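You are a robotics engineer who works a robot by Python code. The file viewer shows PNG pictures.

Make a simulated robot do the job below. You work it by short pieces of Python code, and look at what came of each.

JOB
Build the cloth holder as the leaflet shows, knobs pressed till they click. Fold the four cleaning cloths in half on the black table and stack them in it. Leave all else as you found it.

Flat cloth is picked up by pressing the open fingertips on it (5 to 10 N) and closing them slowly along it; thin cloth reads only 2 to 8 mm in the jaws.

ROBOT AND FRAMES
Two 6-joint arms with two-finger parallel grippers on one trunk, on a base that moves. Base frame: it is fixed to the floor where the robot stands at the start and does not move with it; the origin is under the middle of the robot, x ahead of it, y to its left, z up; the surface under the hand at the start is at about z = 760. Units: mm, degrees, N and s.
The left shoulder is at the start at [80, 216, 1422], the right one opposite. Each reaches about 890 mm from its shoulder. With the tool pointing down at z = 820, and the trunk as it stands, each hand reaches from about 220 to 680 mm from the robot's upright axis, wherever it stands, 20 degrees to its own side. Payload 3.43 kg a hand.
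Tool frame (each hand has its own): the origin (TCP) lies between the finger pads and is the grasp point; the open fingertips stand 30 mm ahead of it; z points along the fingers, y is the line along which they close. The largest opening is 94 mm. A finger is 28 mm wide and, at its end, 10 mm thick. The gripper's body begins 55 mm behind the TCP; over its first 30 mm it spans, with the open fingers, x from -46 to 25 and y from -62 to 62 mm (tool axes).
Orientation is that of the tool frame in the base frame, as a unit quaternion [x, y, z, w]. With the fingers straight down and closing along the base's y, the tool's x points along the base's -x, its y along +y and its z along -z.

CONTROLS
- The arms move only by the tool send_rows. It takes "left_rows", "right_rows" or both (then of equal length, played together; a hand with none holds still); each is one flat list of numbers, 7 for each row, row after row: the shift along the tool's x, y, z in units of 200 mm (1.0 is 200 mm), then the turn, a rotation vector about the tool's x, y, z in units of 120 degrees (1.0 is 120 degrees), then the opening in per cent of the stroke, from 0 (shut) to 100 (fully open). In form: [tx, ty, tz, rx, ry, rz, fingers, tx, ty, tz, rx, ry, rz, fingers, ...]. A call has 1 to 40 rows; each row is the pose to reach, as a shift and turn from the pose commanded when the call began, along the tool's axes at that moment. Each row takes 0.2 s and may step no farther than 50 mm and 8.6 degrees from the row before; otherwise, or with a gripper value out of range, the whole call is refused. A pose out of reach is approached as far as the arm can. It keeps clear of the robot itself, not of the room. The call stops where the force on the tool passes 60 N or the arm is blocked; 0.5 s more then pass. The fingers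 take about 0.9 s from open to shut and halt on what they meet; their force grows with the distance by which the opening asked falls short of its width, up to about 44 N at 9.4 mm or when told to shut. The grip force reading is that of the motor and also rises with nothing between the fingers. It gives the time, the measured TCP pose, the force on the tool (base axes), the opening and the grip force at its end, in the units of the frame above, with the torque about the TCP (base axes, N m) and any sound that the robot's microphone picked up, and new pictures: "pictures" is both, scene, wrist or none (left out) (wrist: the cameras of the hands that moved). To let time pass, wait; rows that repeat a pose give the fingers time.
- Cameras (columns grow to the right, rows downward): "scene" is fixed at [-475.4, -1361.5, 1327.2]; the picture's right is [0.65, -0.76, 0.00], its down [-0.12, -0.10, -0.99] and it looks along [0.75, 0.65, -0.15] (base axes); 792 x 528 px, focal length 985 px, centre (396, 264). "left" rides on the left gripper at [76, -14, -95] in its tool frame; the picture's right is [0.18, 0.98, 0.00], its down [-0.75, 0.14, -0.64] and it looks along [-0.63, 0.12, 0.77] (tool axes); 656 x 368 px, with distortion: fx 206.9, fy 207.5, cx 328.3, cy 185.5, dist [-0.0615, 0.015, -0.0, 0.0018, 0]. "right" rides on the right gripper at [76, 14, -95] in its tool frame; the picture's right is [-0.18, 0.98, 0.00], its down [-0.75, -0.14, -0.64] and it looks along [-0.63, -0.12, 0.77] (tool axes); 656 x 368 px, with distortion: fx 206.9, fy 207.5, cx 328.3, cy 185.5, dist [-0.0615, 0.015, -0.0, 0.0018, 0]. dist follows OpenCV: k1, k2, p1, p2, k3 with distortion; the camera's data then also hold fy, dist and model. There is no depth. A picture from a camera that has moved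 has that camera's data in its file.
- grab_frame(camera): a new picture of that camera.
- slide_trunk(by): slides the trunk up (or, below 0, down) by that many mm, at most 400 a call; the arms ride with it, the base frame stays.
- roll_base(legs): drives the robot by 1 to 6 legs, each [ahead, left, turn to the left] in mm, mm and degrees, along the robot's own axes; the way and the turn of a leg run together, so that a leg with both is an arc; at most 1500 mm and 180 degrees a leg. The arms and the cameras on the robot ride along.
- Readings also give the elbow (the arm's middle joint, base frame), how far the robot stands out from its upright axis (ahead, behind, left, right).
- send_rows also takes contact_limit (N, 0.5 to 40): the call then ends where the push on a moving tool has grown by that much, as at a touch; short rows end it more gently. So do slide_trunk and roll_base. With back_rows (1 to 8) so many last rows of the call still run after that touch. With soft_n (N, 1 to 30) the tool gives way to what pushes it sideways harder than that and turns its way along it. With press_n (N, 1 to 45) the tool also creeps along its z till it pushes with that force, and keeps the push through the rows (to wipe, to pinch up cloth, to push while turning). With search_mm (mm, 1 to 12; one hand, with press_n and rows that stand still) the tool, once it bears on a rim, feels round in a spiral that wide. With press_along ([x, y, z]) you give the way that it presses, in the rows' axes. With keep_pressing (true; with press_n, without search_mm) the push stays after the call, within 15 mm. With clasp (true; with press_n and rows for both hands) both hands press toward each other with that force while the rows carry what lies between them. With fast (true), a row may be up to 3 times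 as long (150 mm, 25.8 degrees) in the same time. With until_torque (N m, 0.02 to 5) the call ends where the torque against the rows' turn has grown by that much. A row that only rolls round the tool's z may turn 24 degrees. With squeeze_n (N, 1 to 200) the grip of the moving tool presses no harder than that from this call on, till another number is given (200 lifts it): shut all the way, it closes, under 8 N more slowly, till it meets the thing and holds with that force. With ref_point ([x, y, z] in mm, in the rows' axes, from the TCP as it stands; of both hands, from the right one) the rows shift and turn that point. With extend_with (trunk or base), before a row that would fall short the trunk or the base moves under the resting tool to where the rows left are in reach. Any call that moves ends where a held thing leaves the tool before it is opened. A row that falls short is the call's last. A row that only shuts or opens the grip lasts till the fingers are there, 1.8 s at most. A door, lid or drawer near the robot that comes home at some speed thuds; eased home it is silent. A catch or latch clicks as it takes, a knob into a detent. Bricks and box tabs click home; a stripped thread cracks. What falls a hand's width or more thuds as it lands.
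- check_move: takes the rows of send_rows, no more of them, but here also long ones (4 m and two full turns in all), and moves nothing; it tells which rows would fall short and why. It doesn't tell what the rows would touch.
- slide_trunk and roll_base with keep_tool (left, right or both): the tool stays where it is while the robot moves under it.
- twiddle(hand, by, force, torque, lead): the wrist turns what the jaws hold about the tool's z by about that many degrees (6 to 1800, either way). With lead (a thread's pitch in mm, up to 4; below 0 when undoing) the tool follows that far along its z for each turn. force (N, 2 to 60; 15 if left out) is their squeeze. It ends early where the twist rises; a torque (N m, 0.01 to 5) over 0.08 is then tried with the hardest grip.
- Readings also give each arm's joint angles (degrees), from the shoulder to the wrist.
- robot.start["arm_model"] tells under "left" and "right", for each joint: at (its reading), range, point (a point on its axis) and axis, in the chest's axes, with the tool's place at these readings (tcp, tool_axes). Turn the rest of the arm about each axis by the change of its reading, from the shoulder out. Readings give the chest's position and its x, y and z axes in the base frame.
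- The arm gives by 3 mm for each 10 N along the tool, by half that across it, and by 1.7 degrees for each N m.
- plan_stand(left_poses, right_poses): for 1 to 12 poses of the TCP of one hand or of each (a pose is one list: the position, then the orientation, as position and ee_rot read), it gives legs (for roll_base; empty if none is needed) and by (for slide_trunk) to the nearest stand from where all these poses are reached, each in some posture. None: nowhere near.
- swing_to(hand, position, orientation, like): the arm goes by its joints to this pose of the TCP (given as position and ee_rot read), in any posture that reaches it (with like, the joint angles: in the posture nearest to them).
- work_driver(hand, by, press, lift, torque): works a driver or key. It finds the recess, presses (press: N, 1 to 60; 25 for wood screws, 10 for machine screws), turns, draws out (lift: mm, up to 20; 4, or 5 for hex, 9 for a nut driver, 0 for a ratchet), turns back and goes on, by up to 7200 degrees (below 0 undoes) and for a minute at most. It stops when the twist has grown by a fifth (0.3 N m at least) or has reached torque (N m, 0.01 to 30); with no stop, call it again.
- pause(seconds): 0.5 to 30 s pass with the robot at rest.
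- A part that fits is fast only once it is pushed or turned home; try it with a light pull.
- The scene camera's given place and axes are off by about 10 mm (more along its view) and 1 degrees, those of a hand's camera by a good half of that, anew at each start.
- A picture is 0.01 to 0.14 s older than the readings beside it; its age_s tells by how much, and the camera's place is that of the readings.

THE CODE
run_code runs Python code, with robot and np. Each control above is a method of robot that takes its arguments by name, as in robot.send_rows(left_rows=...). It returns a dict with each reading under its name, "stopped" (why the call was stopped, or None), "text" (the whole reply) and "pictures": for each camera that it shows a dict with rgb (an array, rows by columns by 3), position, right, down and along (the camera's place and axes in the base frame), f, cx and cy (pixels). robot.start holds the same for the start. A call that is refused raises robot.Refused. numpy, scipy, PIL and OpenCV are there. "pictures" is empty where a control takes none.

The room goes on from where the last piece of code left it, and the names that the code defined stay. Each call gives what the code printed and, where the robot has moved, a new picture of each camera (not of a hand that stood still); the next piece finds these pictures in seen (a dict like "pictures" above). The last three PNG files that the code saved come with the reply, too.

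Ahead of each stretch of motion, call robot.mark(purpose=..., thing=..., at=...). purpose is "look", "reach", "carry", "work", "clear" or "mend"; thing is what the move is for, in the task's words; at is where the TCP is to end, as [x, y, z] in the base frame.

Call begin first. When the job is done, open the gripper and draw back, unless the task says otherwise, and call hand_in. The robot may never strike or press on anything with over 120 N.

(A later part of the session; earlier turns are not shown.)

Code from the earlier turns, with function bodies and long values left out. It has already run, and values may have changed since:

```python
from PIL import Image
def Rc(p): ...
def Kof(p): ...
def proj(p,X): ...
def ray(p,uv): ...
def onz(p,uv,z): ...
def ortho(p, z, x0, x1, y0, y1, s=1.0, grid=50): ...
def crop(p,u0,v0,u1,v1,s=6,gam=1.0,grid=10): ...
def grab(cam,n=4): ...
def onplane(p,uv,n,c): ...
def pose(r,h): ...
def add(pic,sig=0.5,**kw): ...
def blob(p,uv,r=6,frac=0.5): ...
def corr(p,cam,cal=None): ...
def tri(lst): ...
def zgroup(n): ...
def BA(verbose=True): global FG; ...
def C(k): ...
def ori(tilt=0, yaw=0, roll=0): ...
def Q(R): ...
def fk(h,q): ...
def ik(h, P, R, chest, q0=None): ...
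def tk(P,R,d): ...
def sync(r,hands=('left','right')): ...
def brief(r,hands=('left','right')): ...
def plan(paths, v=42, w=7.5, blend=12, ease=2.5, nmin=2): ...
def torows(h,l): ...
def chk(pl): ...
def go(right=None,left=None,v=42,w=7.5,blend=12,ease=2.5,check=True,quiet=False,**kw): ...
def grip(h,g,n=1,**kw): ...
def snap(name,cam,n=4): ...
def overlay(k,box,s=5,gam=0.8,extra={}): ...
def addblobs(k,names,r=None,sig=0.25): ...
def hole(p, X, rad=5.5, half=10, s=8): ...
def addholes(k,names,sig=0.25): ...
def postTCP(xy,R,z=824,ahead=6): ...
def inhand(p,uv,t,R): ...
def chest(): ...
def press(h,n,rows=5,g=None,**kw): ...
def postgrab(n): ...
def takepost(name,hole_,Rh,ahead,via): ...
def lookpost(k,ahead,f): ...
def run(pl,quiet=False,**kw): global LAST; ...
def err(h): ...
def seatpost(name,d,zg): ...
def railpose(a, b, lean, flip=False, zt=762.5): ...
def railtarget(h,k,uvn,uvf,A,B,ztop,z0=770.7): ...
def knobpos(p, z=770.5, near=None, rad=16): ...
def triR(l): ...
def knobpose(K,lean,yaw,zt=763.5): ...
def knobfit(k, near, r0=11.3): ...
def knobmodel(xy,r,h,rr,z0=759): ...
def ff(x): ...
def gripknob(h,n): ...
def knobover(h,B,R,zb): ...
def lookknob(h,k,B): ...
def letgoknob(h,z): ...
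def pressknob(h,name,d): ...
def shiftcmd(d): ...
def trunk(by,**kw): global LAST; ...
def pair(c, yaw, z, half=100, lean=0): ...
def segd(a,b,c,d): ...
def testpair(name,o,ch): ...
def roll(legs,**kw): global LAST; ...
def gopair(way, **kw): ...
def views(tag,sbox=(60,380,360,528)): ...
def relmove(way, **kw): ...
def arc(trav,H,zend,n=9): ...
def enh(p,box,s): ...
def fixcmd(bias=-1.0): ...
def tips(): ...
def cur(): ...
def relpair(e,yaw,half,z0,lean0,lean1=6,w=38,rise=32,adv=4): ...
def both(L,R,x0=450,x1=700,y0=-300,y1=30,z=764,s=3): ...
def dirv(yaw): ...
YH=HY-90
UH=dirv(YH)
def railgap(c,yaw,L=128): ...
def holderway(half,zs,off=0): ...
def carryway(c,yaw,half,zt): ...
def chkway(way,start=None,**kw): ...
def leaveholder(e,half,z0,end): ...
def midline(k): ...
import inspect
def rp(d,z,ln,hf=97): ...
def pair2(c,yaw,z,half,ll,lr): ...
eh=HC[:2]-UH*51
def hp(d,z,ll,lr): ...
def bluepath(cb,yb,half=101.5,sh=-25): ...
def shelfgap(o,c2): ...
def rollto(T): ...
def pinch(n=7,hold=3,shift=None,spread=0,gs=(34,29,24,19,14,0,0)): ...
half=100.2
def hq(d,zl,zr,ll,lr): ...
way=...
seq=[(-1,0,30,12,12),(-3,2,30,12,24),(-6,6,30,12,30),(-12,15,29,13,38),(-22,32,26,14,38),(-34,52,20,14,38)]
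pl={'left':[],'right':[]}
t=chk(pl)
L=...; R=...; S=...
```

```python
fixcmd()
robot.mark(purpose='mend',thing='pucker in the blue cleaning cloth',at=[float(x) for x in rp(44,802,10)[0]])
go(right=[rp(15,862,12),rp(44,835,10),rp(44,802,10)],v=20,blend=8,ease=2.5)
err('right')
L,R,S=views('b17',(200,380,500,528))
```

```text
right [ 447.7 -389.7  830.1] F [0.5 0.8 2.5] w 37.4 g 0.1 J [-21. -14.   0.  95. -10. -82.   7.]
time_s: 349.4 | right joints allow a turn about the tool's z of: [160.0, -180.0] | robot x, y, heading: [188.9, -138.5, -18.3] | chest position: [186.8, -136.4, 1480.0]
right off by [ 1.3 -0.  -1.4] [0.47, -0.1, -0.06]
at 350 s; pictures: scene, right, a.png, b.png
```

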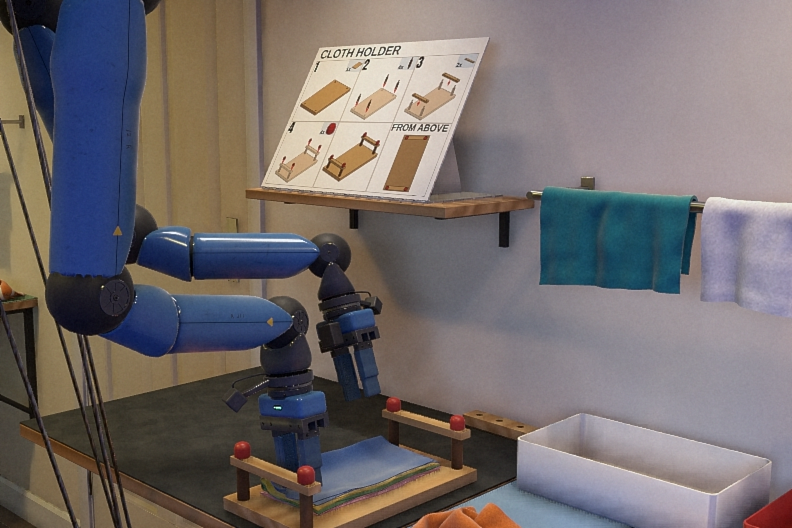

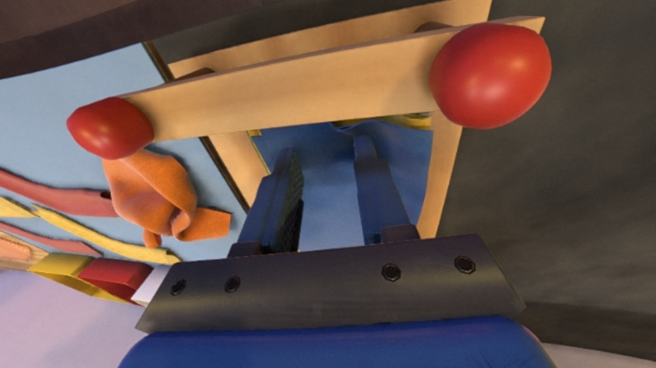

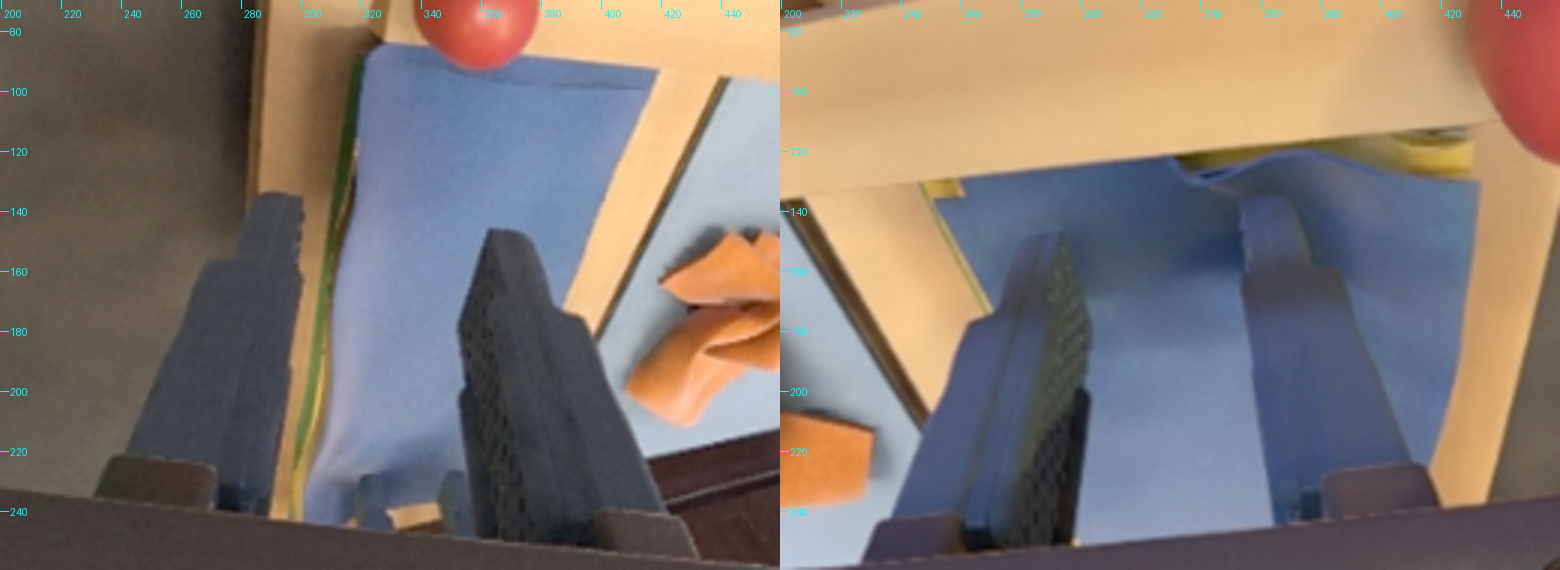

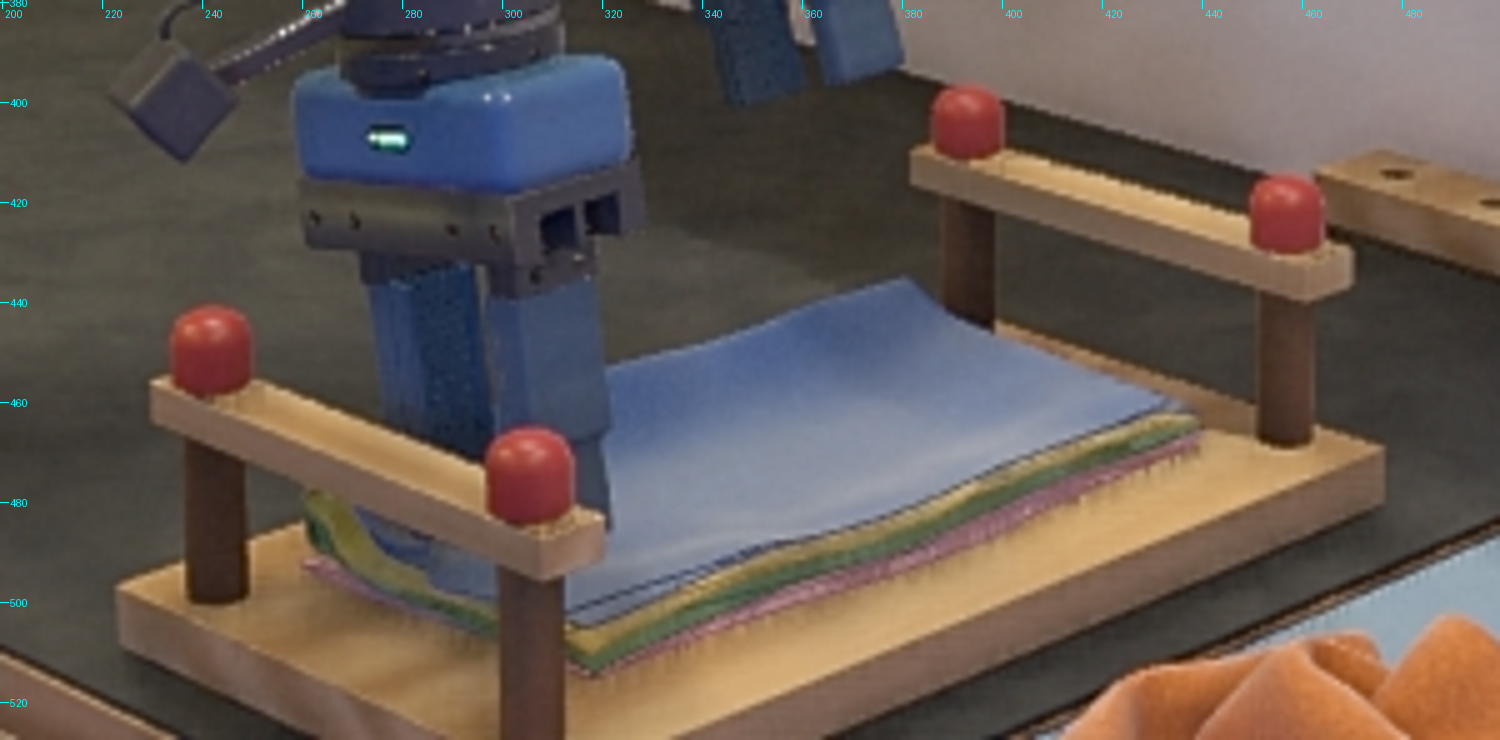

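```python
w1={'left':pair(eh-UH*40,YH,885,100,16)['left'],'right':pair(eh+UH*40,YH,850,98,10)['right']}
way=[(w1,38),(pair(eh-UH*70,YH+10,935,105,10),70),(pair([545,-195],-50,975,115,8),94)]
robot.mark(purpose='clear',thing='cloth holder with the four cloths',at=[float(x) for x in way[-1][0]['right'][0]])
gopair(way,v=40,ease=2.5)
L,R,S=views('end',(200,380,560,528))
snap('Sfin','scene',6); 
a=Image.fromarray(np.uint8(C('S0')['rgb'])); b=Image.fromarray(np.uint8(C('Sfin')['rgb'])); im=Image.new('RGB',(1584,528)); im.paste(a,(0,0)); im.paste(b,(792,0)); im.save('c.png')
```

```text
left [ 631.  -118.1 1002.6] F [ 0.3  0.7 -0.3] w 93.1 g 0.0 J [  -8.   -5.    0.  118.    4. -106. -113.]
right [ 454.6 -266.9 1003.9] F [-0.3 -0.2 -0.1] w 93.4 g 0.0 J [ -45.  -12.    0.  124.   -8. -111.  -17.]
time_s: 352.4 | left joints allow a turn about the tool's z of: [60.0, -280.0] | right joints allow a turn about the tool's z of: [180.0, -150.0] | robot x, y, heading: [188.9, -138.5, -18.3] | chest position: [187.0, -136.6, 1480.0]
at 352 s; pictures: scene, right, left, a.png, b.png, c.png
```

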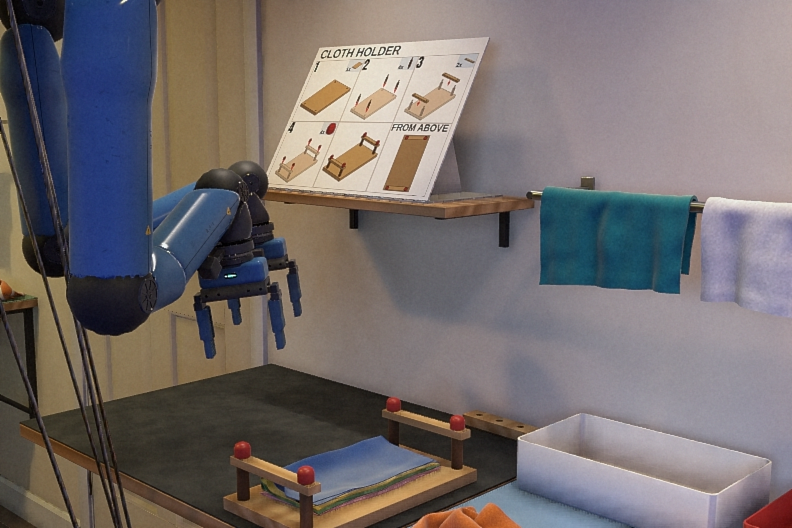

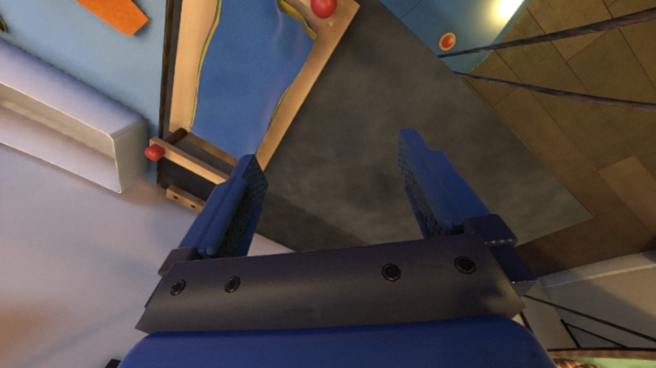

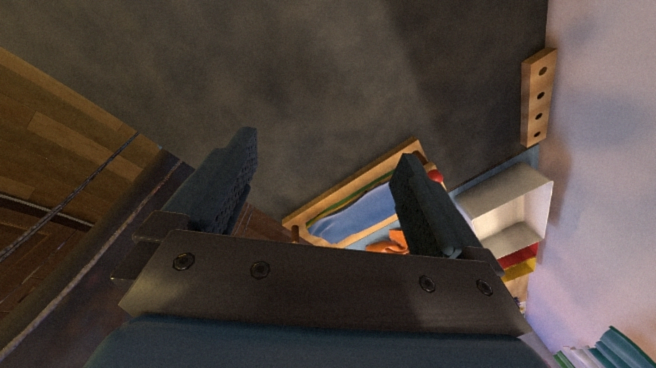

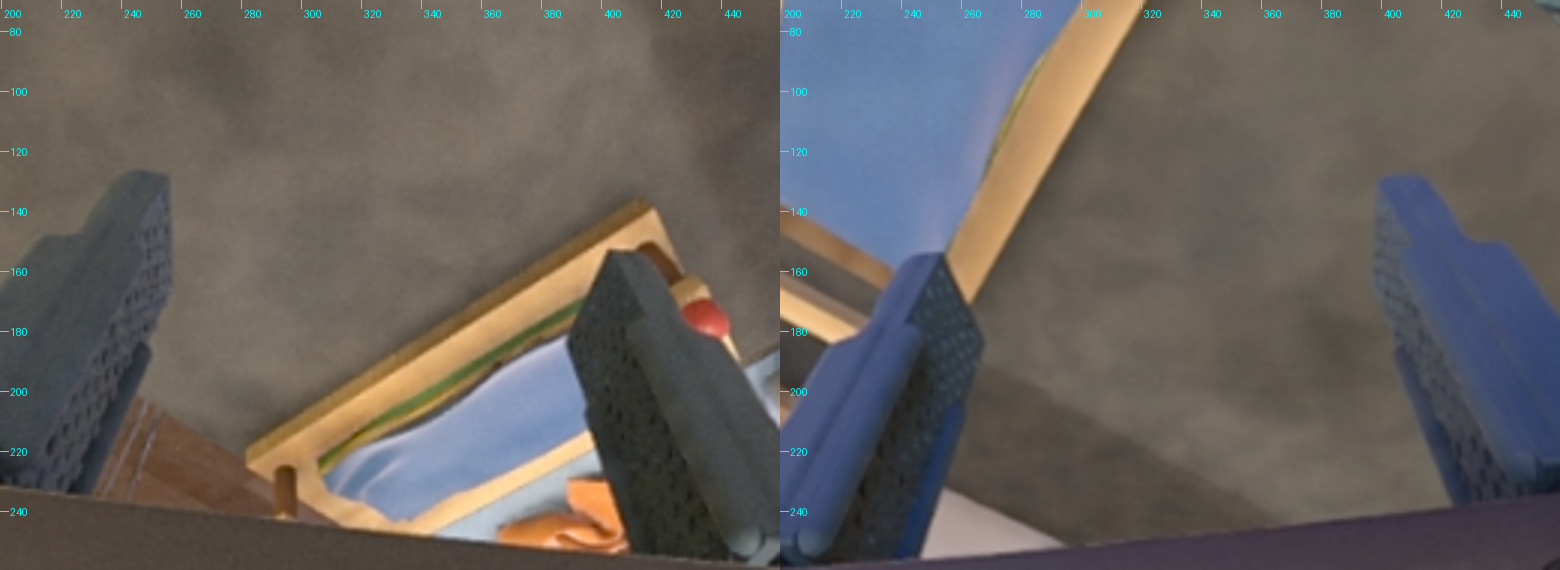

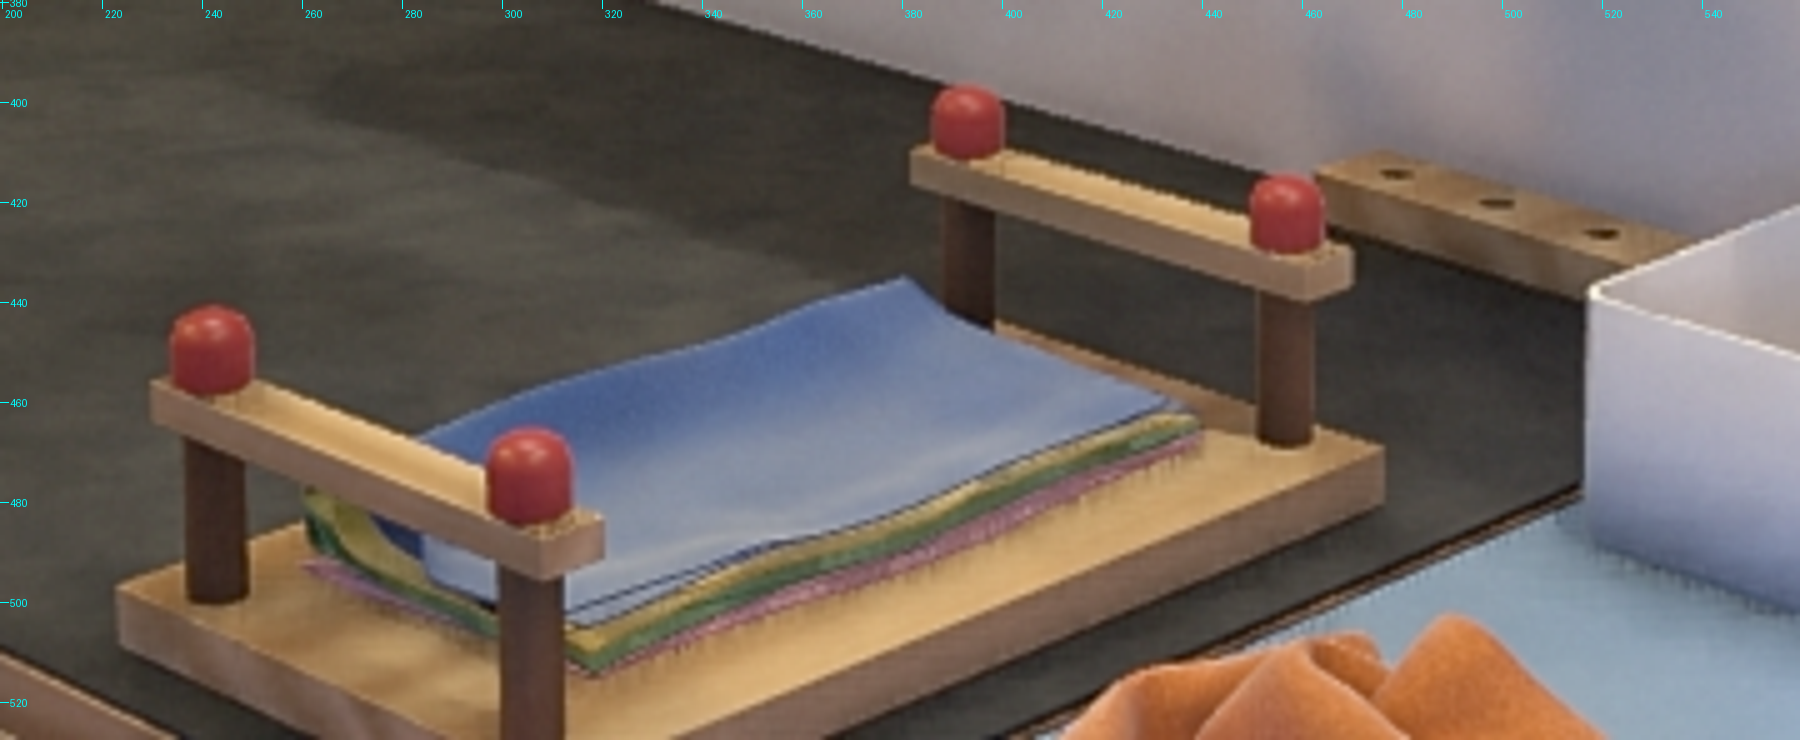

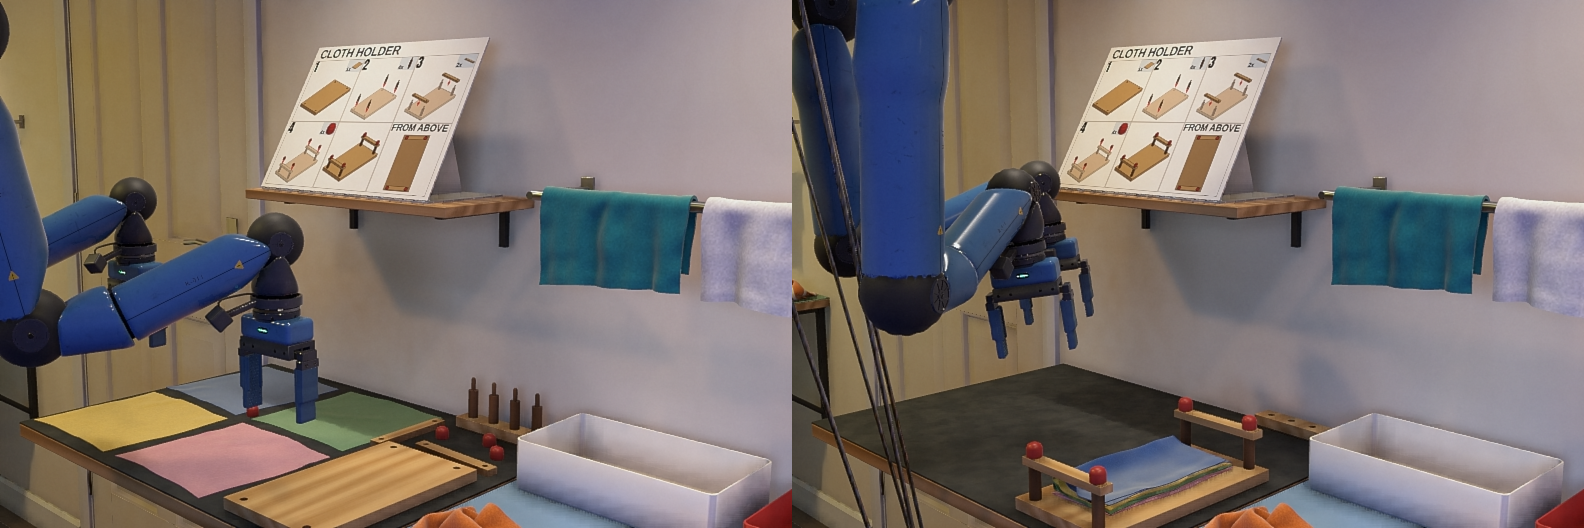

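Request:
hand_in()

```text
Handed in.
```

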